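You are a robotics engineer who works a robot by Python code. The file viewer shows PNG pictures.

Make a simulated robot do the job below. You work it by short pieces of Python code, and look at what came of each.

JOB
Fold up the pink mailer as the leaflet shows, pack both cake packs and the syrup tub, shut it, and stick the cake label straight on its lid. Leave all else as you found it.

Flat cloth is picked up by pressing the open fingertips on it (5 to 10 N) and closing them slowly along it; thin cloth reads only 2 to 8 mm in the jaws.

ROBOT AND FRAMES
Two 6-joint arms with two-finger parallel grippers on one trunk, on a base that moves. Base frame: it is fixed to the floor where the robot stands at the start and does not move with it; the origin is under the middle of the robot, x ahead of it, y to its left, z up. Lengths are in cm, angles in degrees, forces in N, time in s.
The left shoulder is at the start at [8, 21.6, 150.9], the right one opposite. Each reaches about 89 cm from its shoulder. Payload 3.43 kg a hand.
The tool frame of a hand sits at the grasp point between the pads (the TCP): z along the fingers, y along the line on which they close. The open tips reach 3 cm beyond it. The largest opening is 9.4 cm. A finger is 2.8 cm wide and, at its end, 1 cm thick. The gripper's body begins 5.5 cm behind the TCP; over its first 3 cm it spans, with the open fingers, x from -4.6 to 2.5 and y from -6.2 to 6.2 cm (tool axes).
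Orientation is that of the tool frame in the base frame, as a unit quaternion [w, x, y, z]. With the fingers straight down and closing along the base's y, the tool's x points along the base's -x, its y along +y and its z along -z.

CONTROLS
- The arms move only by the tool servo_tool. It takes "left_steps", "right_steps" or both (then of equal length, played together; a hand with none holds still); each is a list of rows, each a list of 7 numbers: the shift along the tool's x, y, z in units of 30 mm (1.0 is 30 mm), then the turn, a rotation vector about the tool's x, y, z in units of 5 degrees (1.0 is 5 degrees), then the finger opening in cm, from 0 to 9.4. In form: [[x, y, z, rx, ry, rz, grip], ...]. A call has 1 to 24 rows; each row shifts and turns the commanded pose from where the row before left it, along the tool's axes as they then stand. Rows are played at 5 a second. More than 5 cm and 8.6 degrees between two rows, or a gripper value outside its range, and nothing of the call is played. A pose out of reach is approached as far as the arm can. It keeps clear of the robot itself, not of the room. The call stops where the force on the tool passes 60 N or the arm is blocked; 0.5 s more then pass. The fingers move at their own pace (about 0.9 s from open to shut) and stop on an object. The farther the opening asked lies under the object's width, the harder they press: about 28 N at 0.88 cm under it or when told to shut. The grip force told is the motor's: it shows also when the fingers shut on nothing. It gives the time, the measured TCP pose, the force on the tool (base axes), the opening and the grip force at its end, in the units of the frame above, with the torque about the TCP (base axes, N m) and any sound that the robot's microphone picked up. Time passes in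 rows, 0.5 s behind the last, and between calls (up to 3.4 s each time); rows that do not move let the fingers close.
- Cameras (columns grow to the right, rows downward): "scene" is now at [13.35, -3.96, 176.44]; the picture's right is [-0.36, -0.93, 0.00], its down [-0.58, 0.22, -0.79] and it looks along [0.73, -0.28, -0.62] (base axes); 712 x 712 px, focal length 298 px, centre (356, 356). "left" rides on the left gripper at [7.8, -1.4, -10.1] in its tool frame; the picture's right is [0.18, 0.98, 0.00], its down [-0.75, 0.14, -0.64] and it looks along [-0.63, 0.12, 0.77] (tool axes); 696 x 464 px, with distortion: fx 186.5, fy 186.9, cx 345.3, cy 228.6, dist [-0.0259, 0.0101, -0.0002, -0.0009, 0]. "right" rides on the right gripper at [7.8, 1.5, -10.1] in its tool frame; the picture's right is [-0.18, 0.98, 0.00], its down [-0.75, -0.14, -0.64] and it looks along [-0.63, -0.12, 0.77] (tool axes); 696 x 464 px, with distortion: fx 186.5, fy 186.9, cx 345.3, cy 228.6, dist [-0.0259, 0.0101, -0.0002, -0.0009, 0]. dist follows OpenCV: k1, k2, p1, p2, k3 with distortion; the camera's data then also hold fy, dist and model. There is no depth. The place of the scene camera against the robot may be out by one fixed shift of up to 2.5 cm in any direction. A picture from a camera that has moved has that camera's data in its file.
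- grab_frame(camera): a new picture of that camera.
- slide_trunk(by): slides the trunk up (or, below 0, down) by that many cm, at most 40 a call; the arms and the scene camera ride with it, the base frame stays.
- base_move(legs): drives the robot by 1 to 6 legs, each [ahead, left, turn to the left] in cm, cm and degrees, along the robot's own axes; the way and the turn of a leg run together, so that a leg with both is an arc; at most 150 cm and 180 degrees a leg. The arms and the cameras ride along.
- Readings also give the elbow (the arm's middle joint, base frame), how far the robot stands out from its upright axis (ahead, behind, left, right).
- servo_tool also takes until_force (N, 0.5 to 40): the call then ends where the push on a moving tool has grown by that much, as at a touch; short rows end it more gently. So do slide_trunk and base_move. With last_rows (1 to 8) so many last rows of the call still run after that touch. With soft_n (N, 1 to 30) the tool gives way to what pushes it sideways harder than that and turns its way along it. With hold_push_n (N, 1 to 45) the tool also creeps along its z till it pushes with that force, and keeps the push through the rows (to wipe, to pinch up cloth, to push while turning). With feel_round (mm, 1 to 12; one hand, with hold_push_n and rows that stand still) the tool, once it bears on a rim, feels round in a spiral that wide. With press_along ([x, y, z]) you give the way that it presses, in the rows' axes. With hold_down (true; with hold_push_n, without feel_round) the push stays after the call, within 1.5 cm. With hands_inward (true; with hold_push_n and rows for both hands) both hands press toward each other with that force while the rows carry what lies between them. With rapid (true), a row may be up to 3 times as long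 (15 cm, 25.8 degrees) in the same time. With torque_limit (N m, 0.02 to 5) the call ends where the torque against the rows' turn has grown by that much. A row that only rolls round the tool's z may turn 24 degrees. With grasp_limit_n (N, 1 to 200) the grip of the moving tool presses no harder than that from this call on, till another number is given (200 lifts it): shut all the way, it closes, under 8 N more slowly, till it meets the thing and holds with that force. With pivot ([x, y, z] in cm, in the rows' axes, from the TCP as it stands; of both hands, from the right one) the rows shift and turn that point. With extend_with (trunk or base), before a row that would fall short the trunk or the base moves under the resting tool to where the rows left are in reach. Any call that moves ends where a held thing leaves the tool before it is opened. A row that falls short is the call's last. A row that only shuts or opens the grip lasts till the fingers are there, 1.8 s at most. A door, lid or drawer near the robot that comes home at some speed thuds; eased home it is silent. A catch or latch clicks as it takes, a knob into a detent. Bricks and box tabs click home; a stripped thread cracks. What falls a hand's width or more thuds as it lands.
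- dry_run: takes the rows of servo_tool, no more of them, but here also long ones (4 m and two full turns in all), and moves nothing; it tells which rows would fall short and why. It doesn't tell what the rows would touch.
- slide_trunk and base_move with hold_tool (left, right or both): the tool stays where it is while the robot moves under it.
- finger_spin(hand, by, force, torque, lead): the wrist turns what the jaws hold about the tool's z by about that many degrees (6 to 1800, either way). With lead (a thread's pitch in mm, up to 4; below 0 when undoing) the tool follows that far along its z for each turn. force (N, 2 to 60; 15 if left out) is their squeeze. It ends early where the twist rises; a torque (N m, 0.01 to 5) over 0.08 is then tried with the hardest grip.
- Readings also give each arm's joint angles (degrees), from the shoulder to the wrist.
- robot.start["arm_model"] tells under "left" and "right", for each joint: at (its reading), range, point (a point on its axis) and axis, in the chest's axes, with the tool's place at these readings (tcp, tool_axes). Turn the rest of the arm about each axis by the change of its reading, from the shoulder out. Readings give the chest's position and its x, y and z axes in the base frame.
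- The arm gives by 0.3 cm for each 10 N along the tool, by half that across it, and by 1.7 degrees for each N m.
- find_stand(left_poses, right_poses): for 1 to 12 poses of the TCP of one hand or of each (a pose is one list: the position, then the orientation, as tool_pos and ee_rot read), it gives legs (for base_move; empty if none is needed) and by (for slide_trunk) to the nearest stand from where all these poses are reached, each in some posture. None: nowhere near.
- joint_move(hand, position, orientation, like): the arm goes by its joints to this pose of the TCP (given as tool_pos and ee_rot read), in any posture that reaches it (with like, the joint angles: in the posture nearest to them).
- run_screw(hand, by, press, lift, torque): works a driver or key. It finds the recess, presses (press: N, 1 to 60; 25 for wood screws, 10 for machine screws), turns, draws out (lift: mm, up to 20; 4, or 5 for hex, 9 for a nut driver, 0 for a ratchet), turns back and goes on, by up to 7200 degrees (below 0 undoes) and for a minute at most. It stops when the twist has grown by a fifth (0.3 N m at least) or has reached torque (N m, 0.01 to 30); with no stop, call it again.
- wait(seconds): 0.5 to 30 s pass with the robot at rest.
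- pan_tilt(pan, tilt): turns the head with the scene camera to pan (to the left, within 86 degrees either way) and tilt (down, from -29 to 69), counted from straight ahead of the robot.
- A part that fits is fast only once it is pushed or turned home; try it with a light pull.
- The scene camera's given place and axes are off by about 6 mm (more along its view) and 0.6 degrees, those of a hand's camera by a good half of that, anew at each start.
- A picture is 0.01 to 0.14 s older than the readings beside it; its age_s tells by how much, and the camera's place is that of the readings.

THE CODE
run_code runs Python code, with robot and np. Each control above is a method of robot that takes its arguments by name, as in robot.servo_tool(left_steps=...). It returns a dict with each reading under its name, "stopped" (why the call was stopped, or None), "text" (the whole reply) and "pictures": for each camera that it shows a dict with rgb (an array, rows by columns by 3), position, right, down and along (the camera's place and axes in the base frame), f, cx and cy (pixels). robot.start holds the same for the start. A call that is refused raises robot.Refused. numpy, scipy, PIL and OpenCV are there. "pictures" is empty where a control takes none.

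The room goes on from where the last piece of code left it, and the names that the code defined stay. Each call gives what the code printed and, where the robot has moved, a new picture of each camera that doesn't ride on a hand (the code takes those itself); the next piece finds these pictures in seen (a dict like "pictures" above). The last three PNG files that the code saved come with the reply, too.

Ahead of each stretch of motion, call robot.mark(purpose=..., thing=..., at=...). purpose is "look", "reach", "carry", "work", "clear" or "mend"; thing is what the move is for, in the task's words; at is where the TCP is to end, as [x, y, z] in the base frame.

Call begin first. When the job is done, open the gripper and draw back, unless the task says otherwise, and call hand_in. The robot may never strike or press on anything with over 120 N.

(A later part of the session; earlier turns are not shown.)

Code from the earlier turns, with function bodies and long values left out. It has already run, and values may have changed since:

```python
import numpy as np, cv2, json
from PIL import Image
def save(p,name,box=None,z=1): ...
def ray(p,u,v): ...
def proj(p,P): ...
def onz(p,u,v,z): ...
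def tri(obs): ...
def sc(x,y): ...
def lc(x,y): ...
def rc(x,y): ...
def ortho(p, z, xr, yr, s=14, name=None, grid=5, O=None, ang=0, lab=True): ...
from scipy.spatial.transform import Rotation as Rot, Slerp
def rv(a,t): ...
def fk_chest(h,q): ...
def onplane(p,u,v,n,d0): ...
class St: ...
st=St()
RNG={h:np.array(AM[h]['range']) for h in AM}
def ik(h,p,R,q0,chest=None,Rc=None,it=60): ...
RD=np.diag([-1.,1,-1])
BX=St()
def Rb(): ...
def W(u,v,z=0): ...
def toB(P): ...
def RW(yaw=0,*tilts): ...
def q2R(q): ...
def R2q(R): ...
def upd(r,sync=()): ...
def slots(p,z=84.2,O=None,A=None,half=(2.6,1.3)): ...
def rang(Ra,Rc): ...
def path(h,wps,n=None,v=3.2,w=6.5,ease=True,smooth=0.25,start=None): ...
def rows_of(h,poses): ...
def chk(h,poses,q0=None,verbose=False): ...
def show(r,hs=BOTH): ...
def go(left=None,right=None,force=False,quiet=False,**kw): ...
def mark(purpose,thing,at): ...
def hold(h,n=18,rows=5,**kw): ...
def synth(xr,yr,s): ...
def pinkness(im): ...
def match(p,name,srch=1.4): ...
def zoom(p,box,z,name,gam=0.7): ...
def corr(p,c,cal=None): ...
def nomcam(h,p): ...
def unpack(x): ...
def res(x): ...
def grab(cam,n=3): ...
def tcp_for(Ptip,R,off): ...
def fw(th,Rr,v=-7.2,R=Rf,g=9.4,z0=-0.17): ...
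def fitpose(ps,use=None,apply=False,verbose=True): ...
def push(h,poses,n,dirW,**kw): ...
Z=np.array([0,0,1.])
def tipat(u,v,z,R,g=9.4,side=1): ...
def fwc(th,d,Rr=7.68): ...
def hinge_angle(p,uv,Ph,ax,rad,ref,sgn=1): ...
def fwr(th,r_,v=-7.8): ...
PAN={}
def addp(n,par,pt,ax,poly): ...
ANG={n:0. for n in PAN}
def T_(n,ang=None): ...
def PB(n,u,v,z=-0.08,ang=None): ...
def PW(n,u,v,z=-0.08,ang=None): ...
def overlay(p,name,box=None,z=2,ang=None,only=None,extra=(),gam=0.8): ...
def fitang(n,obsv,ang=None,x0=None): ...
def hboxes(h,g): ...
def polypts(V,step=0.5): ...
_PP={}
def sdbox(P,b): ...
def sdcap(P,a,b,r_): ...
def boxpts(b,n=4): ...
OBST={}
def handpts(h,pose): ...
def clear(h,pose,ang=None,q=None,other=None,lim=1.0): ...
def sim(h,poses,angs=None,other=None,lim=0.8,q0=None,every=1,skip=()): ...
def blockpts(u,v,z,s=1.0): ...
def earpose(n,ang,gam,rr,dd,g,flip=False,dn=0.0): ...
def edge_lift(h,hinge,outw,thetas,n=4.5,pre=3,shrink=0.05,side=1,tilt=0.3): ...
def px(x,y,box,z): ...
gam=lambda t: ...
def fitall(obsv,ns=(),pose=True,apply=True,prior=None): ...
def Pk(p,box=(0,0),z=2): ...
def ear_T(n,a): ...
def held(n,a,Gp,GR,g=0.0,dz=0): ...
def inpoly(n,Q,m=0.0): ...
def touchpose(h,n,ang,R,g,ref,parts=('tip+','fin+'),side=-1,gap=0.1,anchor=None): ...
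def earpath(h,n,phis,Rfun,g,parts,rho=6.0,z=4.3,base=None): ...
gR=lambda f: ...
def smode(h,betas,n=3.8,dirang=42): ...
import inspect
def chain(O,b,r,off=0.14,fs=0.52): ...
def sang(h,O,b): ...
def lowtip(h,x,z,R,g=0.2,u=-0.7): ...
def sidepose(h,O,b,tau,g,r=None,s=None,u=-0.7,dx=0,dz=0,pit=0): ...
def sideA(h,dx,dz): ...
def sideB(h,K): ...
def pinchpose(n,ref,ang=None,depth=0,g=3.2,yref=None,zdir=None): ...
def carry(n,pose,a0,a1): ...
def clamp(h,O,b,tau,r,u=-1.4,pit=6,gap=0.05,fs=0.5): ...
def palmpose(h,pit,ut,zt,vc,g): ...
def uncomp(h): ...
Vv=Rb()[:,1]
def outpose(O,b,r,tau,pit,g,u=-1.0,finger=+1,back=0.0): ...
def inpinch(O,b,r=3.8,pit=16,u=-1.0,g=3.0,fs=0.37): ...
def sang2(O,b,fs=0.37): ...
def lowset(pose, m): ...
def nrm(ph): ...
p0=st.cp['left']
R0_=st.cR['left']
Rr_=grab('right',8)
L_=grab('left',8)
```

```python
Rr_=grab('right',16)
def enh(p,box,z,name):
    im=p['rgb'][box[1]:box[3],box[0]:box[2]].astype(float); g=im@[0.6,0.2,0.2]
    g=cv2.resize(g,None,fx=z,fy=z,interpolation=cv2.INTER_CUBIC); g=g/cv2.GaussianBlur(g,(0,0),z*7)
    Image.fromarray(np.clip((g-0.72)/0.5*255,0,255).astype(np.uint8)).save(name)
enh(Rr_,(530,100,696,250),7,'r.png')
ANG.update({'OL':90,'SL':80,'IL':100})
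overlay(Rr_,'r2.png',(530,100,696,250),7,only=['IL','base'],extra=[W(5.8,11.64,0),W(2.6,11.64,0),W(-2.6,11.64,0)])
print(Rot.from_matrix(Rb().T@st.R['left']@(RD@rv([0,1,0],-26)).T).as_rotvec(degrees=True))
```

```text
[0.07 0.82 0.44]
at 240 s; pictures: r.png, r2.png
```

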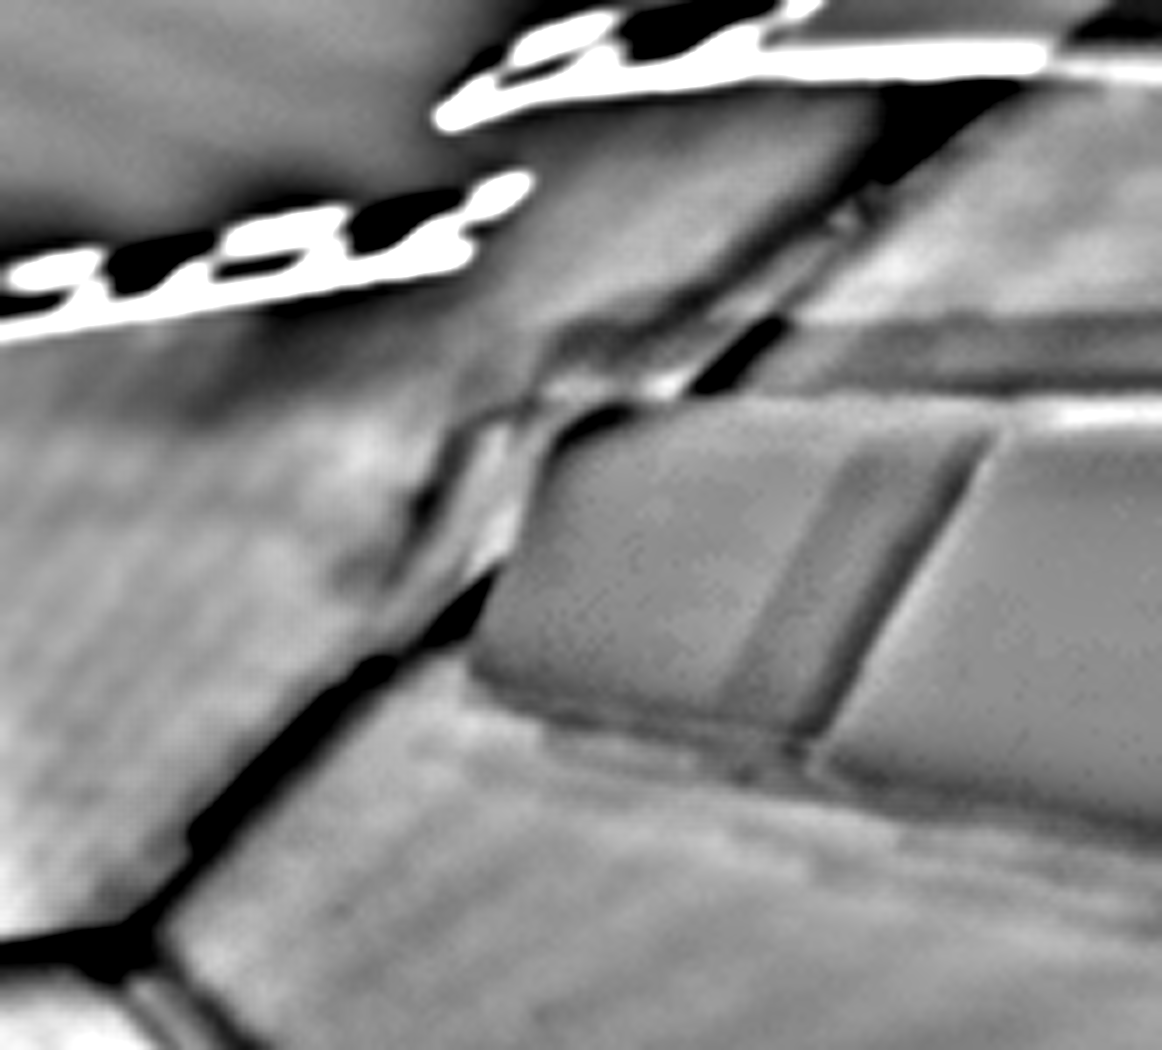

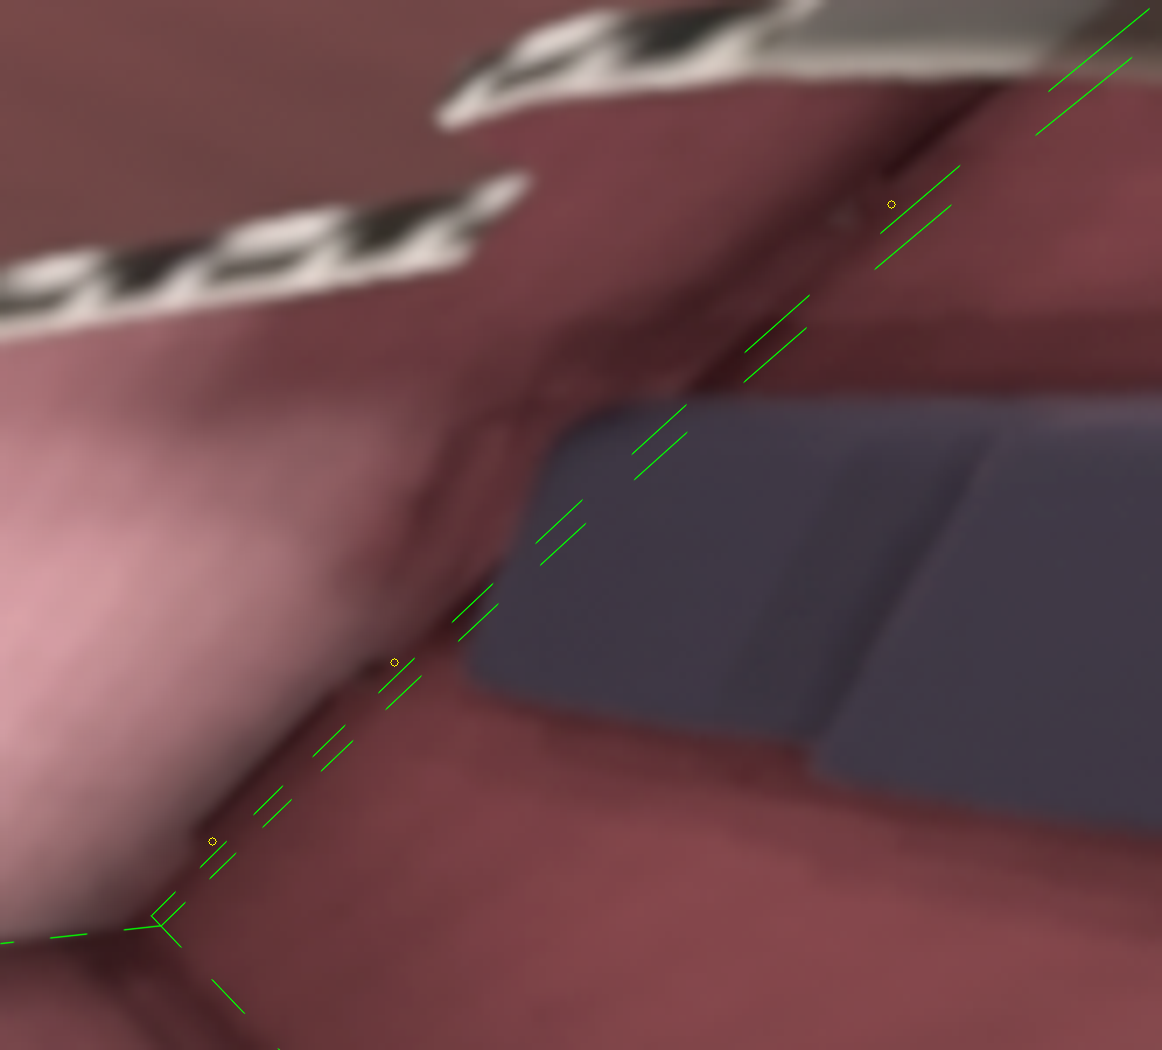

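```python
p0=st.cp['left']; R0_=st.cR['left']
r=push('left',[(p0,R0_,0.0)]*5,10,-Z,hold_down=True,grasp_limit_n=27)
Rr_=grab('right',10); zoom(Rr_,(530,100,696,250),7,'r0.png',0.6)
heard='heard' in r['text']
r=push('left',[(st.cp['left'],st.cR['left'],0.0)]*7,36,-Z,hold_down=True,grasp_limit_n=10)
Rr_=grab('right',10); L_=grab('left',8)
zoom(Rr_,(530,100,696,250),7,'r.png',0.6); zoom(L_,(280,120,460,280),6,'l.png',0.6)
print(toB(st.p['left']+st.R['left']@[2.5,0,-5.5]),toB(st.p['left']+st.R['left']@[1.4,0,3]))
```

```text
t 241.7 stopped: None
  left B [-1.38 11.99  3.78] err [0. 0. 0.] dR 0.0 F [-0.76  1.88  8.7 ] M [-0.01  0.85  0.22] w 1.3 gf 27.9 q [-29.  -6.   0. 105. -16. -79.  38.]
  right B [-1.53 -9.28  3.46] err [-0.01 -0.02  0.17] dR 0.4 F [-0.22  0.59 16.9 ] M [ 0.71  0.17 -0.01] w 7.95 gf 0.0 q [-12.   2.   0.  98.  -1. -92.   3.]
  > left joints allow a turn about the tool's z of: [210.0, -130.0]
  > stops so far: 1, the hardest at 110 N
t 243.3 stopped: None
  left B [-1.37 11.96  3.73] err [0. 0. 0.] dR 0.0 F [-1.51  3.35 35.8 ] M [0.24 1.01 0.3 ] w 1.36 gf 11.0 q [-29.  -6.   0. 104. -15. -79.  38.]
  right B [-1.57 -9.26  3.48] err [-0.05 -0.    0.19] dR 0.7 F [ 2.58 -2.32 17.2 ] M [ 0.66  0.1  -0.03] w 7.93 gf 0.0 q [-12.   2.   0.  97.  -1. -92.   3.]
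  > left joints allow a turn about the tool's z of: [210.0, -130.0]
  > heard: click, click
  > stops so far: 1, the hardest at 110 N
[-5.97 11.94  7.65] [-1.37 11.97  0.42]
at 243 s; pictures: scene, r0.png, r.png, l.png
```

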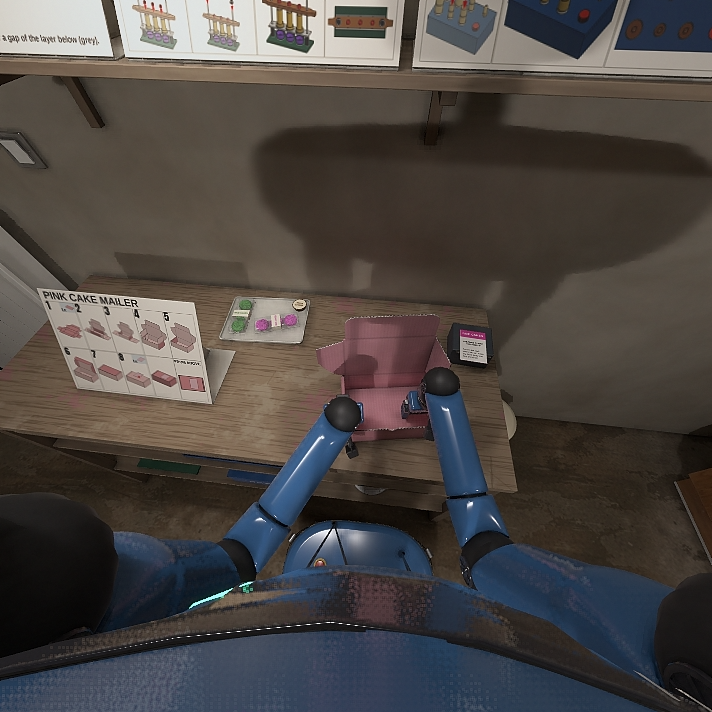

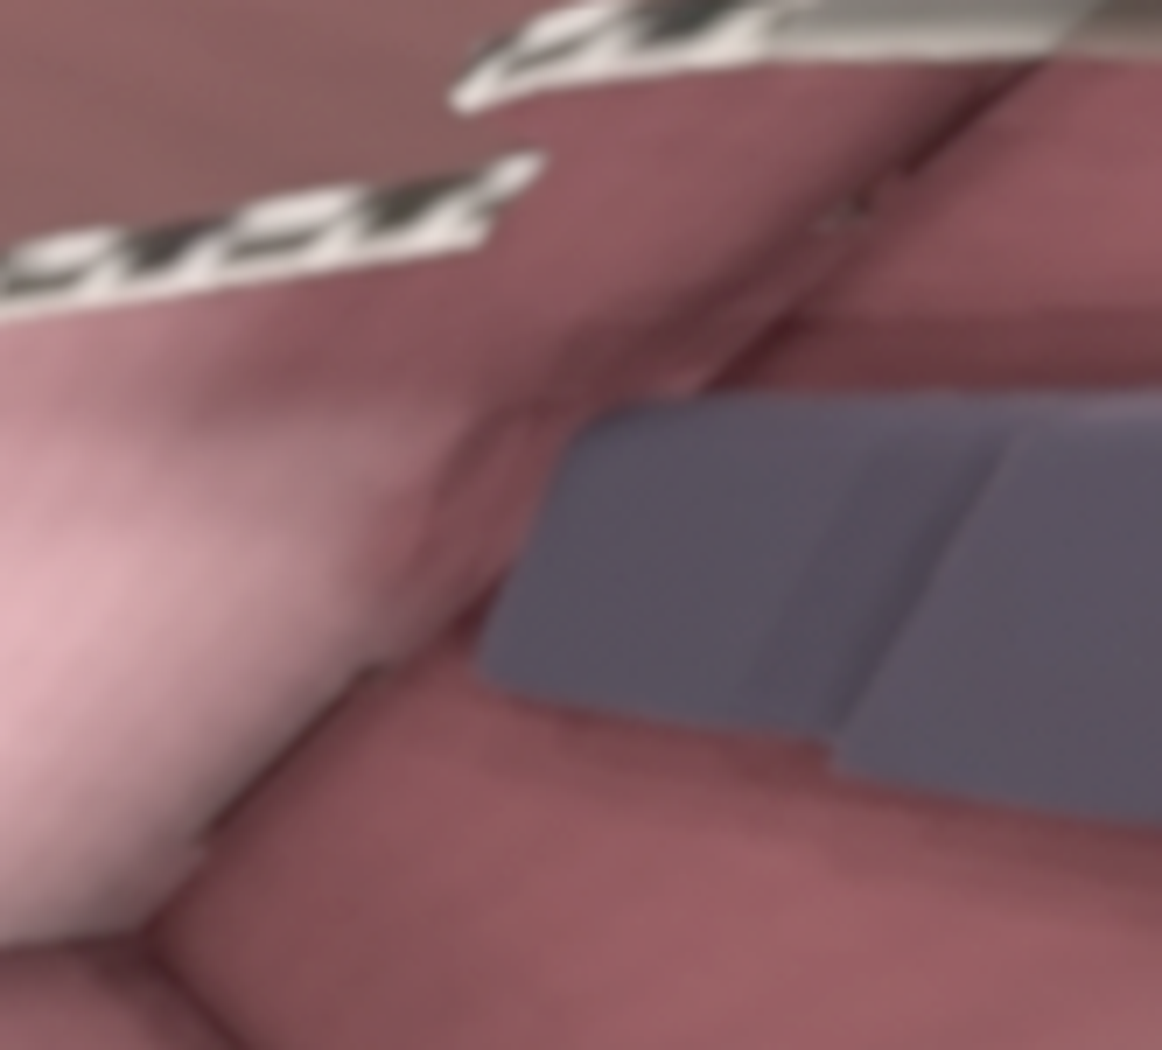

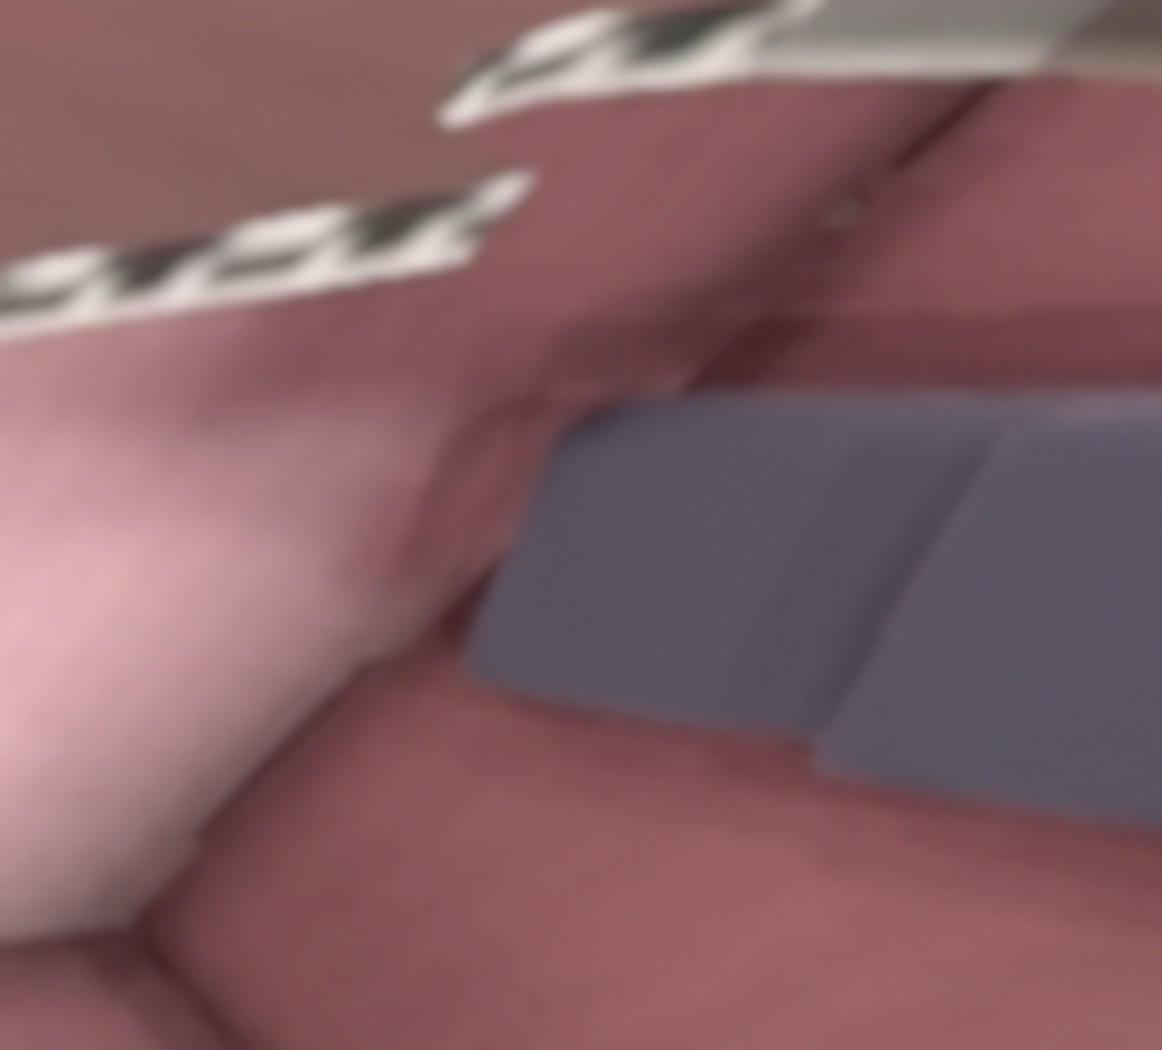

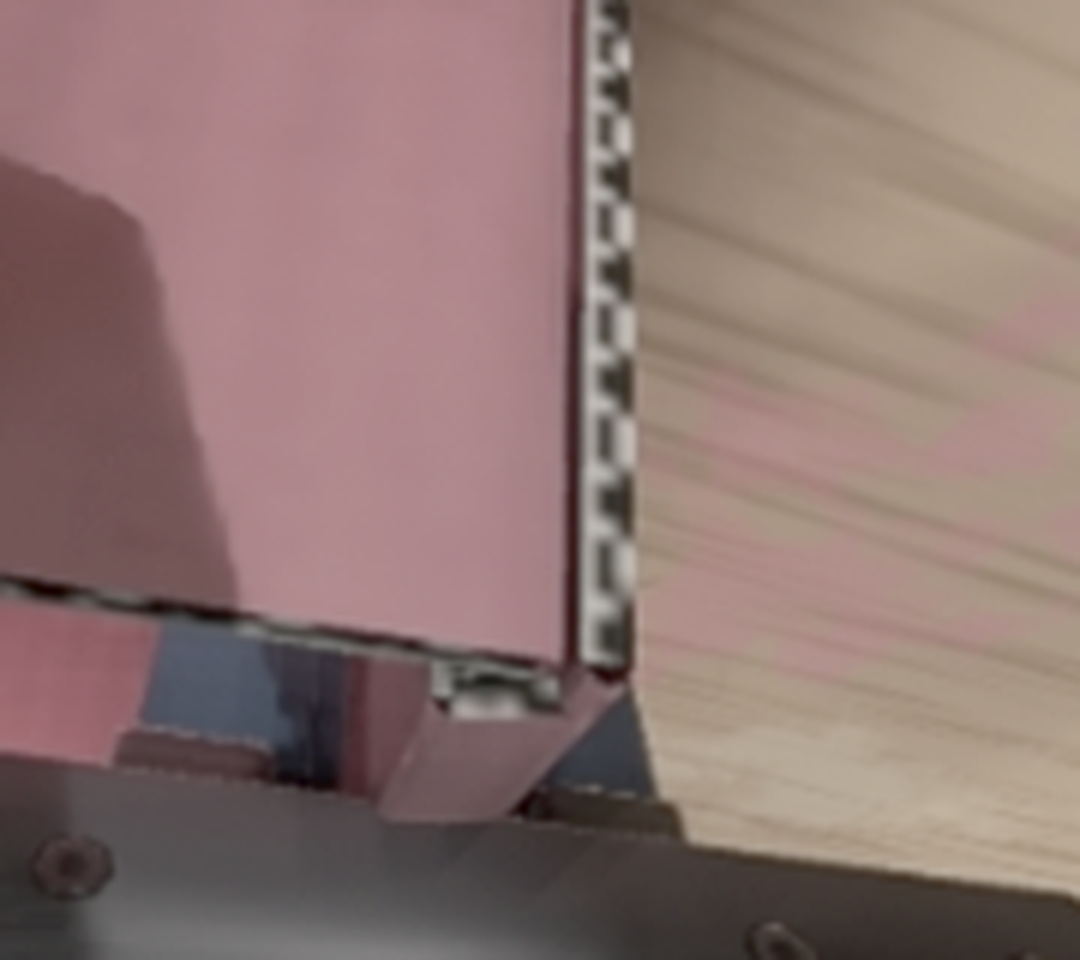

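```python
ANG.update({'OL':90,'SL':90,'IL':90})
S=grab('scene',16)
zoom(S,(210,285,320,355),12,'s.png',0.9)
ortho(S,88.5,(70,102),(-2,38),s=30,name='o.png',grid=5)
print(S['position'])
zoom(S,(0,260,330,430),4,'s2.png',0.9)
```

```text
[ 18.07  -6.9  164.24]
at 243 s; pictures: s.png, o.png, s2.png
```

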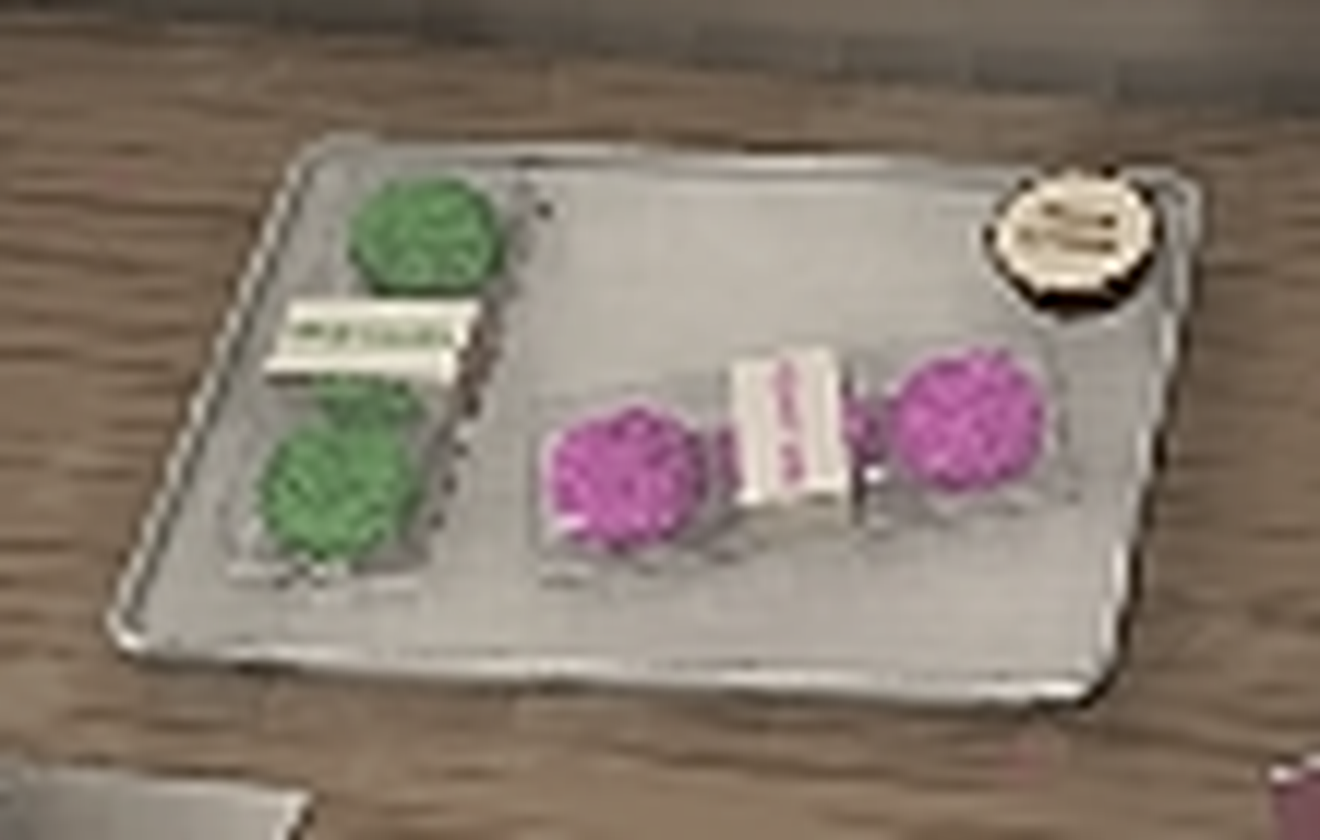

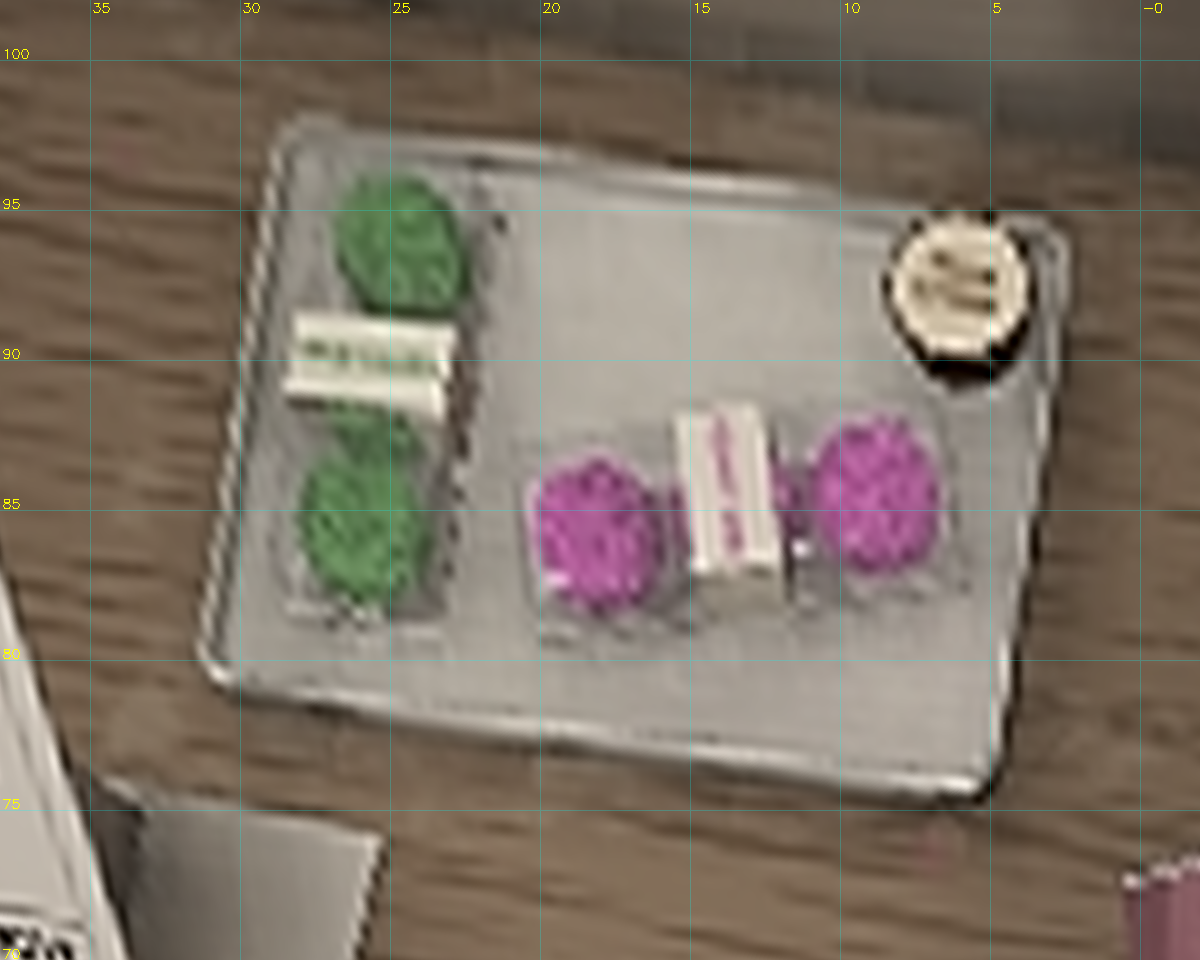

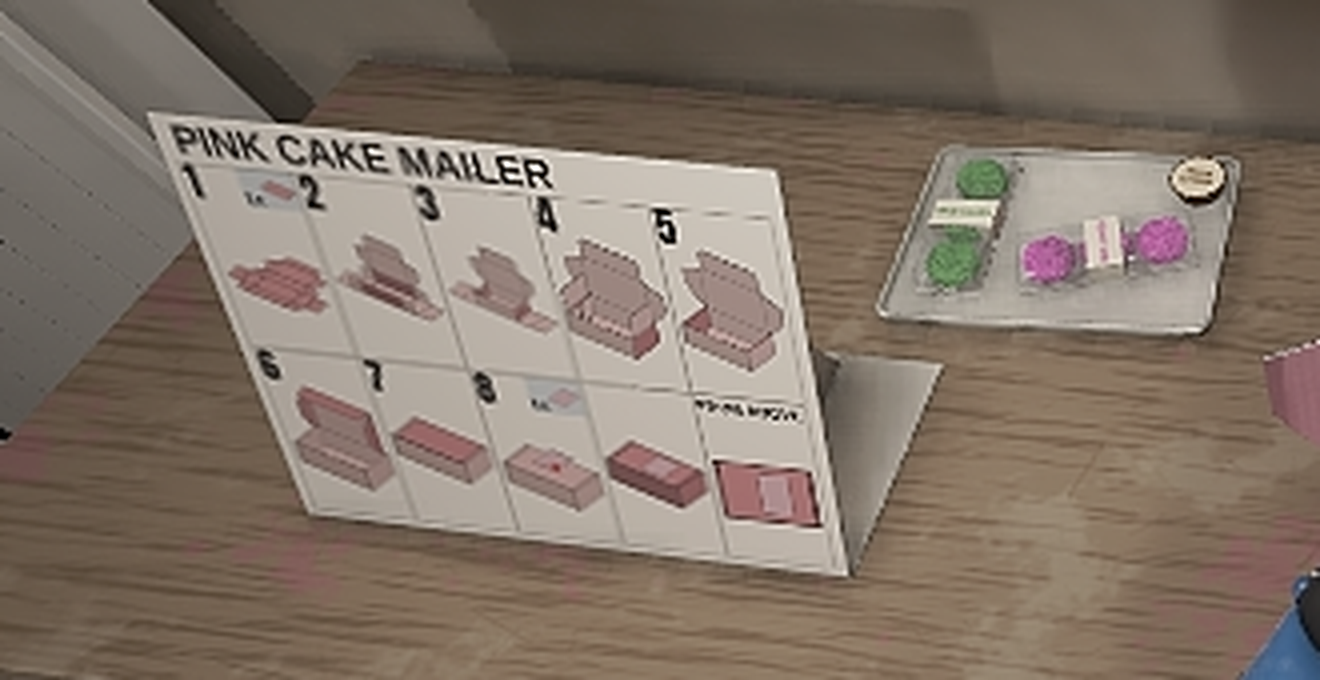

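```python
print(RNG['left'])
P_,R_,pts,axs=fk_chest('left',st.q['left']); Pw=pts@st.Rc.T+st.chest; print(Pw.round(1)); print(np.linalg.norm(np.diff(Pw,axis=0),axis=1).round(1))
print({k:(v.min(0).round(1),v.max(0).round(1)) for k,v in OBST.items()})
def RWd(yaw,pit=0,roll=0):  # world yaw; pit leans toward the camera side; roll about tool x
    return rv([0,0,1],yaw)@RD@rv([0,1,0],-pit)@rv([1,0,0],roll)
def reach(h,p,R,dz,q0s=None,ch=None,Rc=None):
    ch=(st.chest if ch is None else ch)+Z*dz; best=None
    for q0 in (q0s or [np.array([0,50,0,40,0,-70,0.]),np.array([0,50,0,40,0,-70,-80.]),np.array([0,50,0,40,0,-70,80.]),np.array([-20,0,0,100,0,-90,-50.])]):
        q,e,er,pts=ik(h,p,R,q0,chest=ch,Rc=Rc,it=80)
        if best is None or e+er/3<best[1]+best[2]/3-0.01: best=(q,e,er,pts)
    return best
for dz in (0,-10,-15,-20,-25,-30):
    out=[]
    for nm,p,yaw in (('green',(89,25.5,88.6),-11),('tub',(92.3,6,88.6),-8)):
        for pit in range(0,70,5):
            q,e,er,_=reach('left',p,RWd(yaw,pit),dz)
            if e<.1 and er<.5: out.append((nm,pit,q.round().astype(int).tolist())); break
    for roll in range(0,60,3):
        R=rv([0.15,-0.99,0],roll)@RWd(8.5-90)
        q,e,er,_=reach('left',(84.8,13.5,88.6),R,dz)
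        if e<.1 and er<.5: out.append(('pink',roll,q.round().astype(int).tolist())); break
    print(dz,out)
```

```text
[[-107.  107.]
 [ -66.  124.]
 [   0.    0.]
 [   2.  147.]
 [-164.  164.]
 [-115.  115.]
 [-172.  172.]]
[[ 17.2  13.4 153.1]
 [ 17.3  13.3 142.9]
 [ 16.4  14.1 132.1]
 [ 17.3  13.4 106.5]
 [ 25.5   6.8 104.3]
 [ 42.1  -6.7 107.5]
 [ 45.1  -6.7 101.2]]
[10.2 10.9 25.6 10.8 21.6  7. ]
{'disp': (array([ 64.5, -56.6,  85.2]), array([ 79.7, -39.9,  92.8])), 'label': (array([ 60.4, -50.1,  92. ]), array([ 66.6, -41.2,  92.6])), 'leaflet': (array([58.2, 26.8, 85.2]), array([ 81.4,  71.7, 111.2])), 'tray': (array([76.8,  2. , 85.2]), array([99.4, 31.6, 86.7]))}
0 [('pink', 30, [9, 46, 0, 24, -8, -41, -76])]
-10 [('green', 35, [24, 52, 0, 29, 18, -50, -32]), ('tub', 40, [5, 59, 0, 12, 4, -32, -5]), ('pink', 12, [10, 56, 0, 28, -2, -72, -81])]
-15 [('green', 25, [23, 60, 0, 26, 11, -63, -26]), ('tub', 35, [5, 56, 0, 31, 2, -52, -4]), ('pink', 6, [10, 63, 0, 23, -1, -80, -81])]
-20 [('green', 20, [22, 65, 0, 26, 8, -73, -24]), ('tub', 30, [5, 60, 0, 34, 2, -64, -3]), ('pink', 3, [10, 66, 0, 26, 0, -89, -82])]
-25 [('green', 15, [21, 76, 0, 12, 6, -75, -23]), ('tub', 25, [5, 67, 0, 30, 1, -72, -3]), ('pink', 0, [10, 72, 0, 23, 0, -95, -82])]
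-30 [('green', 15, [21, 74, 0, 25, 6, -86, -22]), ('tub', 20, [5, 79, 0, 13, 1, -73, -3]), ('pink', 0, [10, 73, 0, 30, 0, -103, -82])]
at 243 s; pictures: none, as the robot has not moved
```

```python
Lf=OBST['leaflet']; top=Lf[Lf[:,2]>109]; print(top[np.argmin(top[:,1])], Lf[np.argmin(Lf[:,1])], len(Lf))
ps_=lambda x,y:(x/4-.5,260+y/4-.5)
for nm,xy,z in (('bl',(312,516),85.1),('br',(849,575),85.1),('back r',(942,366),85.1)): print(nm,onz(S,*ps_(*xy),z).round(1))
def armclear(h,q,chest=None,ang=None,lim=3.0):
    ch=st.chest if chest is None else chest
    pts=fk_chest(h,q)[2]@st.Rc.T+ch; S_={}
    for n in PAN:
        Rr,t=T_(n,ang); S_[n]=(_PP[n]@Rr.T+t)@Rb().T+BX.O
    S_.update(OBST); out={}
    for n,P in S_.items():
        d=min(sdcap(P,pts[1],pts[3],5.5).min(),sdcap(P,pts[3],pts[5],4.4).min())
        if d<lim: out[n]=round(float(d),1)
    s=np.linspace(0,1,20)[:,None]
    for a,b,rad in((pts[1],pts[3],5.5),(pts[3],pts[5],4.8)):
        Q=a+s*(b-a); dx=np.maximum((37.9+0.202*Q[:,1]-Q[:,0])*0.98,0); d=np.hypot(dx,np.maximum(Q[:,2]-85,0)).min()-rad
        if d<lim: out['table']=round(float(d),1)
    return out,pts
for dz in (-20,-24,-28):
    for nm,p,R in (('green',(89,25.5,89.3),RWd(-11,20)),('green24',(88.3,25.6,89.3),RWd(-11,24)),('tub',(91.5,6,89),RWd(-8,28)),('pink',(84.8,13.5,89.3),RWd(8.5-90,18))):
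        q,e,er,_=reach('left',p,R,dz); o,pts=armclear('left',q,st.chest+Z*dz,lim=8)
        print(dz,nm,q.round().astype(int),round(e,1),round(er,1),o,pts[3].round(0),pts[5].round(0))
```

```text
[ 73.27  27.03 109.83] [76.1 26.8 85.2] 639
bl [66.6 71.4 85.1]
br [58.3 30.9 85.1]
back r [76.5 26.8 85.1]
-20 green [ 22  64   0  28   8 -74 -24] 0.0 0.0 {'leaflet': -2.3} [ 51.  20. 111.] [ 82.  27. 109.]
-20 green24 [ 23  57   0  43   9 -78 -24] 0.0 0.0 {'leaflet': -3.0} [ 49.  20. 106.] [ 80.  27. 108.]
-20 tub [  5  59   0  37   1 -68  -3] 0.0 0.0 {'wL': 6.2} [ 50.  10. 107.] [ 82.   7. 107.]
-20 pink [ 16  71   0  15  18 -86 -88] 0.0 0.0 {'leaflet': 3.9} [ 53.  17. 115.] [ 84.  20. 109.]
-24 green [ 22  64   0  35   8 -82 -23] 0.0 0.0 {'leaflet': -2.4} [ 51.  20. 107.] [ 82.  27. 109.]
-24 green24 [ 23  58   0  47   9 -84 -23] 0.0 0.0 {'leaflet': -3.2} [ 49.  20. 103.] [ 80.  27. 108.]
-24 tub [  5  60   0  43   1 -75  -3] 0.0 0.0 {'wL': 6.0} [ 50.  10. 104.] [ 82.   7. 107.]
-24 pink [ 16  67   0  29  18 -96 -85] 0.0 0.0 {'leaflet': 3.8} [ 52.  17. 109.] [ 84.  20. 109.]
-28 green [ 22  66   0  39   8 -87 -22] 0.0 0.0 {'leaflet': -2.5} [ 51.  20. 104.] [ 82.  27. 109.]
-28 green24 [ 23  60   0  50   9 -89 -22] 0.0 0.0 {'leaflet': -3.0} [ 50.  21. 100.] [ 80.  27. 108.]
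-28 tub [  5  61   0  46   1 -80  -3] 0.0 0.0 {'wL': 6.0} [ 51.  10. 101.] [ 82.   7. 107.]
-28 pink [  16   69    0   34   18 -101  -83] 0.0 0.0 {'leaflet': 3.8} [ 52.  17. 105.] [ 84.  20. 109.]
at 243 s; pictures: none, as the robot has not moved
```

```python
L_=grab('left',8)
zoom(L_,(400,150,696,464),3.5,'l.png',0.9)
A_=onz(S,*ps_(849,575),85.1); B_=onz(S,*ps_(942,366),85.1); C_=onz(S,*ps_(312,516),85.1)
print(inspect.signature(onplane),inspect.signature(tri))
nl=(C_-A_)/np.linalg.norm(C_-A_); print(nl,(B_-A_)/np.linalg.norm(B_-A_))
for base,xy in((A_,(778,171)),(C_,(149,114))):
    o,d=ray(S,*ps_(*xy)); t=(base-o)@nl/(d@nl); print(o+t*d)
zoom(S,(170,290,250,415),9,'s.png',0.9)
```

```text
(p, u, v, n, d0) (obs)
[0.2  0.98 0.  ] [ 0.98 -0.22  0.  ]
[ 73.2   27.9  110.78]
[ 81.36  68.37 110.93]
at 243 s; pictures: l.png, s.png
```

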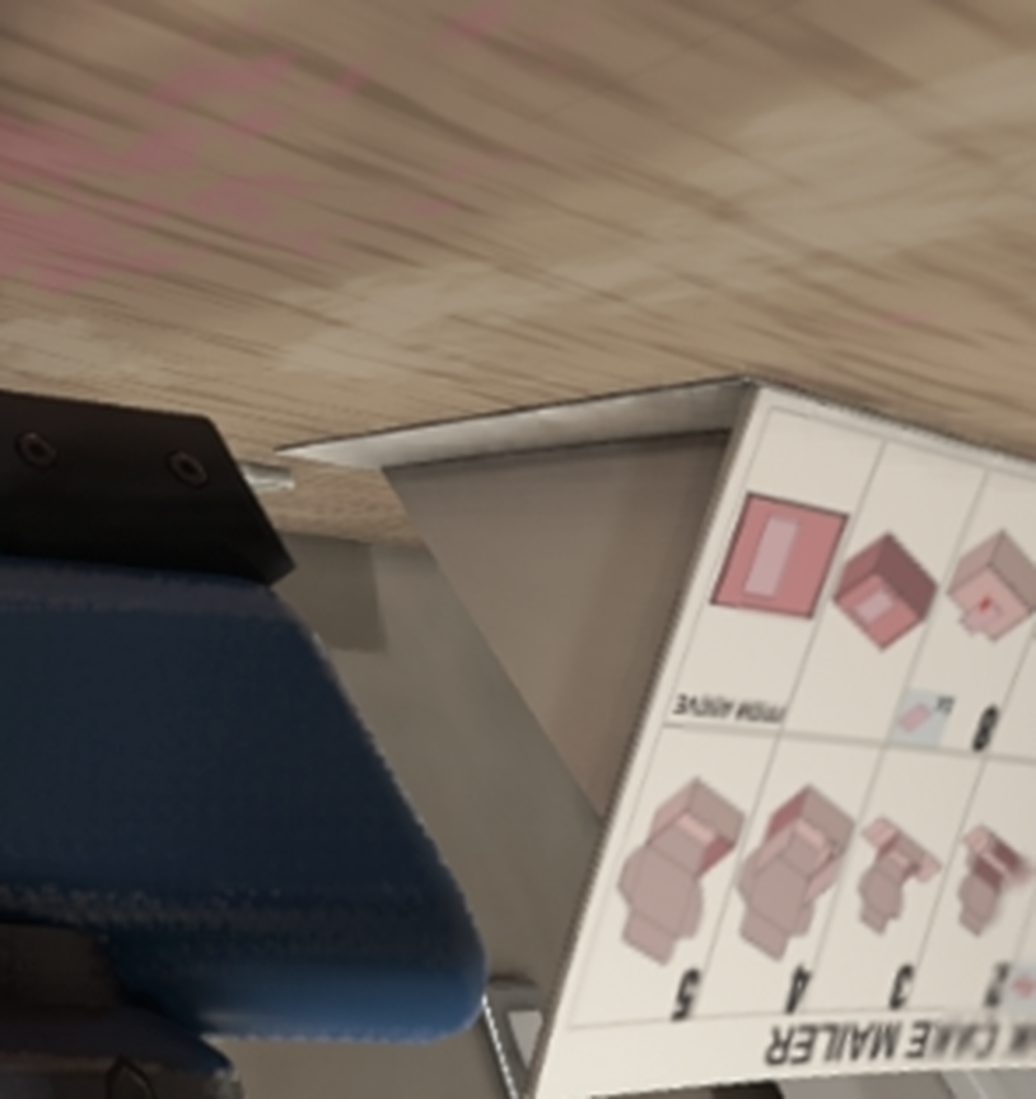

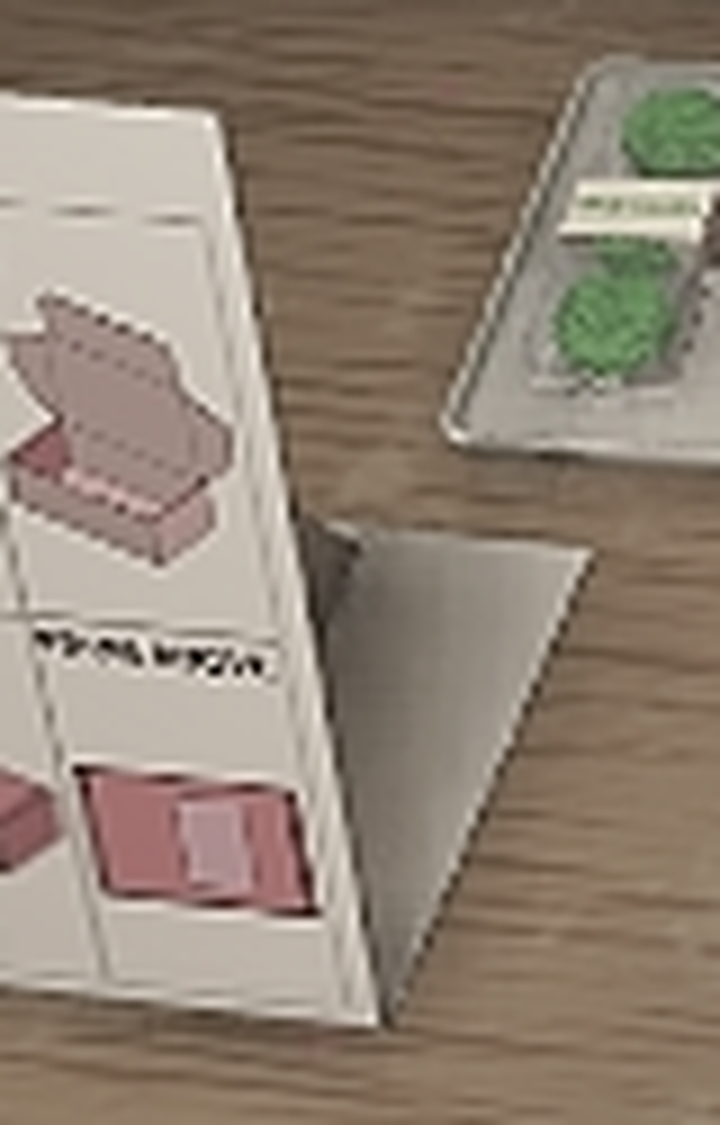

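```python
c0=np.array([58.3,30.9,85.1]); c1=np.array([73.2,27.9,110.9]); c2=np.array([76.5,26.8,85.1]); nl=np.array([0.2,0.98,0])
OBST['leaflet']=np.array([c0+(c1-c0)*a+nl*b for a in np.linspace(0,1,31) for b in list(np.arange(0,8,1.))+list(np.arange(8,41,4.))]+[c0+(c2-c0)*a+nl*b for a in np.linspace(0,1,15) for b in (0,2,4)])
pmL,RmL=st.p['left'].copy(),st.R['left'].copy(); pmR,RmR=st.p['right'].copy(),st.R['right'].copy()
uncomp('left'); uncomp('right'); st.g['left']=0.0; st.g['right']=8.0
Rp=RWd(8.5-90,18)
a0=[(pmL+Z*0.1,RmL,0.0),(pmL+Z*0.7,RmL,3.0),(pmL+Z*1.2-RmL[:,2]*0.5,RmL,3.6)]
pl_=a0+path('left',[(pmL+Z*4-RmL[:,2]*5,RmL,3.8),(np.array([52,4,107.]),RWd(-25,32),6),(np.array([66,12,116.]),rv([0,1,0],-22)@RWd(-70,20),7.6)],v=3.6,w=7.5,start=a0[-1])
b0=[(pmR+Z*0.2,RmR,8.0)]
pr_=b0+path('right',[(pmR+Z*9.5,RW(0)@rv([0,1,0],-16),8.0),(np.array([44,-38,117.]),RWd(-5,50),5)],v=3.0,start=b0[-1])
print(len(pl_),len(pr_))
qL=sim('left',pl_,other=pr_,lim=0.8,skip=('IL','OL','SL','eFL','eBL')); qR=sim('right',pr_,other=pl_,lim=0.8,skip=('OR','SR','eFR'))
for dz in (0,-20): print(armclear('left',qL,st.chest+Z*dz,lim=8),armclear('right',qR,st.chest+Z*dz,lim=8)[0],armclear('right',qR,st.chest+Z*dz,lim=8)[1][3])
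```

```text
17 13
0 [-1.4 12.   3.8] q [-29  -6 105 -15 -79  38] dq0  {'tip+/base': 0.52, 'tip-/base': 0.55, 'tip+/table': 0.72, 'tip-/table': 0.72}
1 [-1.4 12.   4.4] q [-29  -6 106 -15 -80  38] dq1  {}
2 [-1.6 12.   5.4] q [-29  -6 108 -15 -82  37] dq1  {}
3 [-1.8 12.   6.3] q [-29  -7 109 -15 -83  37] dq1  {}
4 [-2.6 12.   9. ] q [-30  -7 115 -15 -88  37] dq5  {}
5 [-3.  12.8 12.2] q [-29  -7 121 -15 -93  34] dq6  {}
6 [-2.6 14.9 14.9] q [-24  -9 127 -11 -94  23] dq10  {}
7 [-1.9 17.7 17.3] q [-17 -10 132  -6 -94  11] dq12  {}
8 [-1.1 20.4 19.7] q [ -9  -9 136   1 -96  -1] dq12  {}
9 [ 0.2 22.7 21.8] q [ -1  -7 137   8 -99 -12] dq10  {}
10 [ 2.1 24.4 23.4] q [   4   -3  136   11 -103  -22] dq10  {}
11 [ 4.3 25.8 24.9] q [   8    2  134   14 -105  -32] dq9  {}
12 [ 6.6 27.2 26.4] q [  11    7  131   17 -108  -41] dq8  {}
13 [ 8.8 28.5 27.9] q [  14   12  128   20 -110  -49] dq8  {}
14 [11.1 29.9 29.3] q [  16   17  124   22 -111  -58] dq8  {}
15 [12.8 31.  30.4] q [  17   20  121   24 -112  -64] dq6  {}
16 [13.3 31.3 30.8] q [  18   21  119   24 -113  -66] dq2  {}
0 [-1.6 -9.3  3.7] q [-12   2  98  -1 -92   3] dq0  {'tip+/base': 0.51, 'tip+/table': 0.67, 'tip-/table': 0.74}
1 [-1.6 -9.3  4.5] q [-12   2 100  -1 -93   3] dq1  {}
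2 [-1.6 -9.3  6.8] q [-12   1 105  -1 -95   3] dq4  {}
3 [-1.6 -9.4  9.9] q [-12   1 111  -1 -98   3] dq5  {}
4 [-1.9 -9.9 12.9] q [ -11    0  116   -1 -101    3] dq5  {}
5 [ -2.4 -10.8  15.7] q [ -10   -1  123   -1 -101    2] dq6  {}
6 [ -3.2 -12.2  18.4] q [  -8   -3  129    0 -100    0] dq6  {}
7 [ -3.9 -13.6  21.1] q [ -5  -5 135   1 -99  -2] dq5  {}
8 [ -4.7 -15.1  23.8] q [ -1  -7 140   3 -98  -4] dq5  {}
9 [ -5.5 -16.5  26.4] q [  2  -8 145   5 -97  -6] dq4  {}
10 [ -6.3 -17.9  29.1] q [  7  -8 147   9 -96  -8] dq4 !!UNREACH 1.0 1.4 {}
11 [ -6.9 -19.   31.1] q [ 10  -8 147  12 -96  -9] dq3 !!UNREACH 2.9 4.3 {}
12 [ -7.1 -19.4  31.8] q [ 12  -8 147  13 -95 -10] dq1 !!UNREACH 3.5 5.3 {}
({}, array([[ 17.22,  13.35, 153.08],
       [ 17.26,  13.34, 142.89],
       [ 21.24,  13.86, 132.79],
       [ 33.95,  15.53, 110.57],
       [ 43.13,  16.77, 116.16],
       [ 56.57,  18.59, 132.97],
       [ 59.79,  16.34, 127.17]])) {} [  8.25 -28.52 106.5 ]
({'table': 4.1}, array([[ 17.22,  13.35, 133.08],
       [ 17.26,  13.34, 122.89],
       [ 21.24,  13.86, 112.79],
       [ 33.95,  15.53,  90.57],
       [ 43.13,  16.77,  96.16],
       [ 56.57,  18.59, 112.97],
       [ 59.79,  16.34, 107.17]])) {} [  8.25 -28.52  86.5 ]
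at 243 s; pictures: none, as the robot has not moved
```

```python
pr_=b0+path('right',[(pmR+Z*9.5,RW(0)@rv([0,1,0],-16),8.0),(np.array([52,-42,114.]),RWd(-5,35),5)],v=2.6,start=b0[-1])
bad,qR,_=chk('right',pr_); print(bad,qR.round(),len(pr_), [clear('right',p_,None,None,None,0.8) for p_ in pr_[4:]])
e=pr_[-1]; print(clear('right',(e[0]-Z*21,e[1],e[2]),None,None,None,3), armclear('right',qR,st.chest-Z*21,lim=8)[0])
if not bad:
    mark('reach','pink cake pack',(84.8,13.5,89.5))
    r=go(left=pl_,right=pr_,grasp_limit_n=200)
    S=grab('scene',6); overlay(S,'s2.png',(280,290,500,460),6)
```

```text
[] [  11.   11.    0.  131.   10. -108.  -10.] 15 [{}, {}, {}, {}, {}, {'tip+/wR': np.float64(0.6)}, {'tip+/wR': np.float64(0.44)}, {}, {}, {}, {}]
{} {'table': 4.9}
t 248.3 stopped: None
  left B [12.94 31.51 30.96] err [-0.4   0.2   0.16] dR 0.8 F [-0.2   0.09 -0.2 ] M [-0.02 -0.    0.02] w 7.58 gf 0.1 q [  18.   21.    0.  121.   25. -113.  -66.]
  right B [  1.57 -22.56  28.52] err [ 0.5   0.55 -0.28] dR 1.2 F [ 0.41 -0.39  0.2 ] M [0.02 0.03 0.  ] w 4.99 gf 0.0 q [   9.   10.    0.  132.    8. -108.  -10.]
  > left joints allow a turn about the tool's z of: [100.0, -230.0]
  > right joints allow a turn about the tool's z of: [180.0, -160.0]
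  > stops so far: 1, the hardest at 110 N
at 248 s; pictures: scene, s2.png
```

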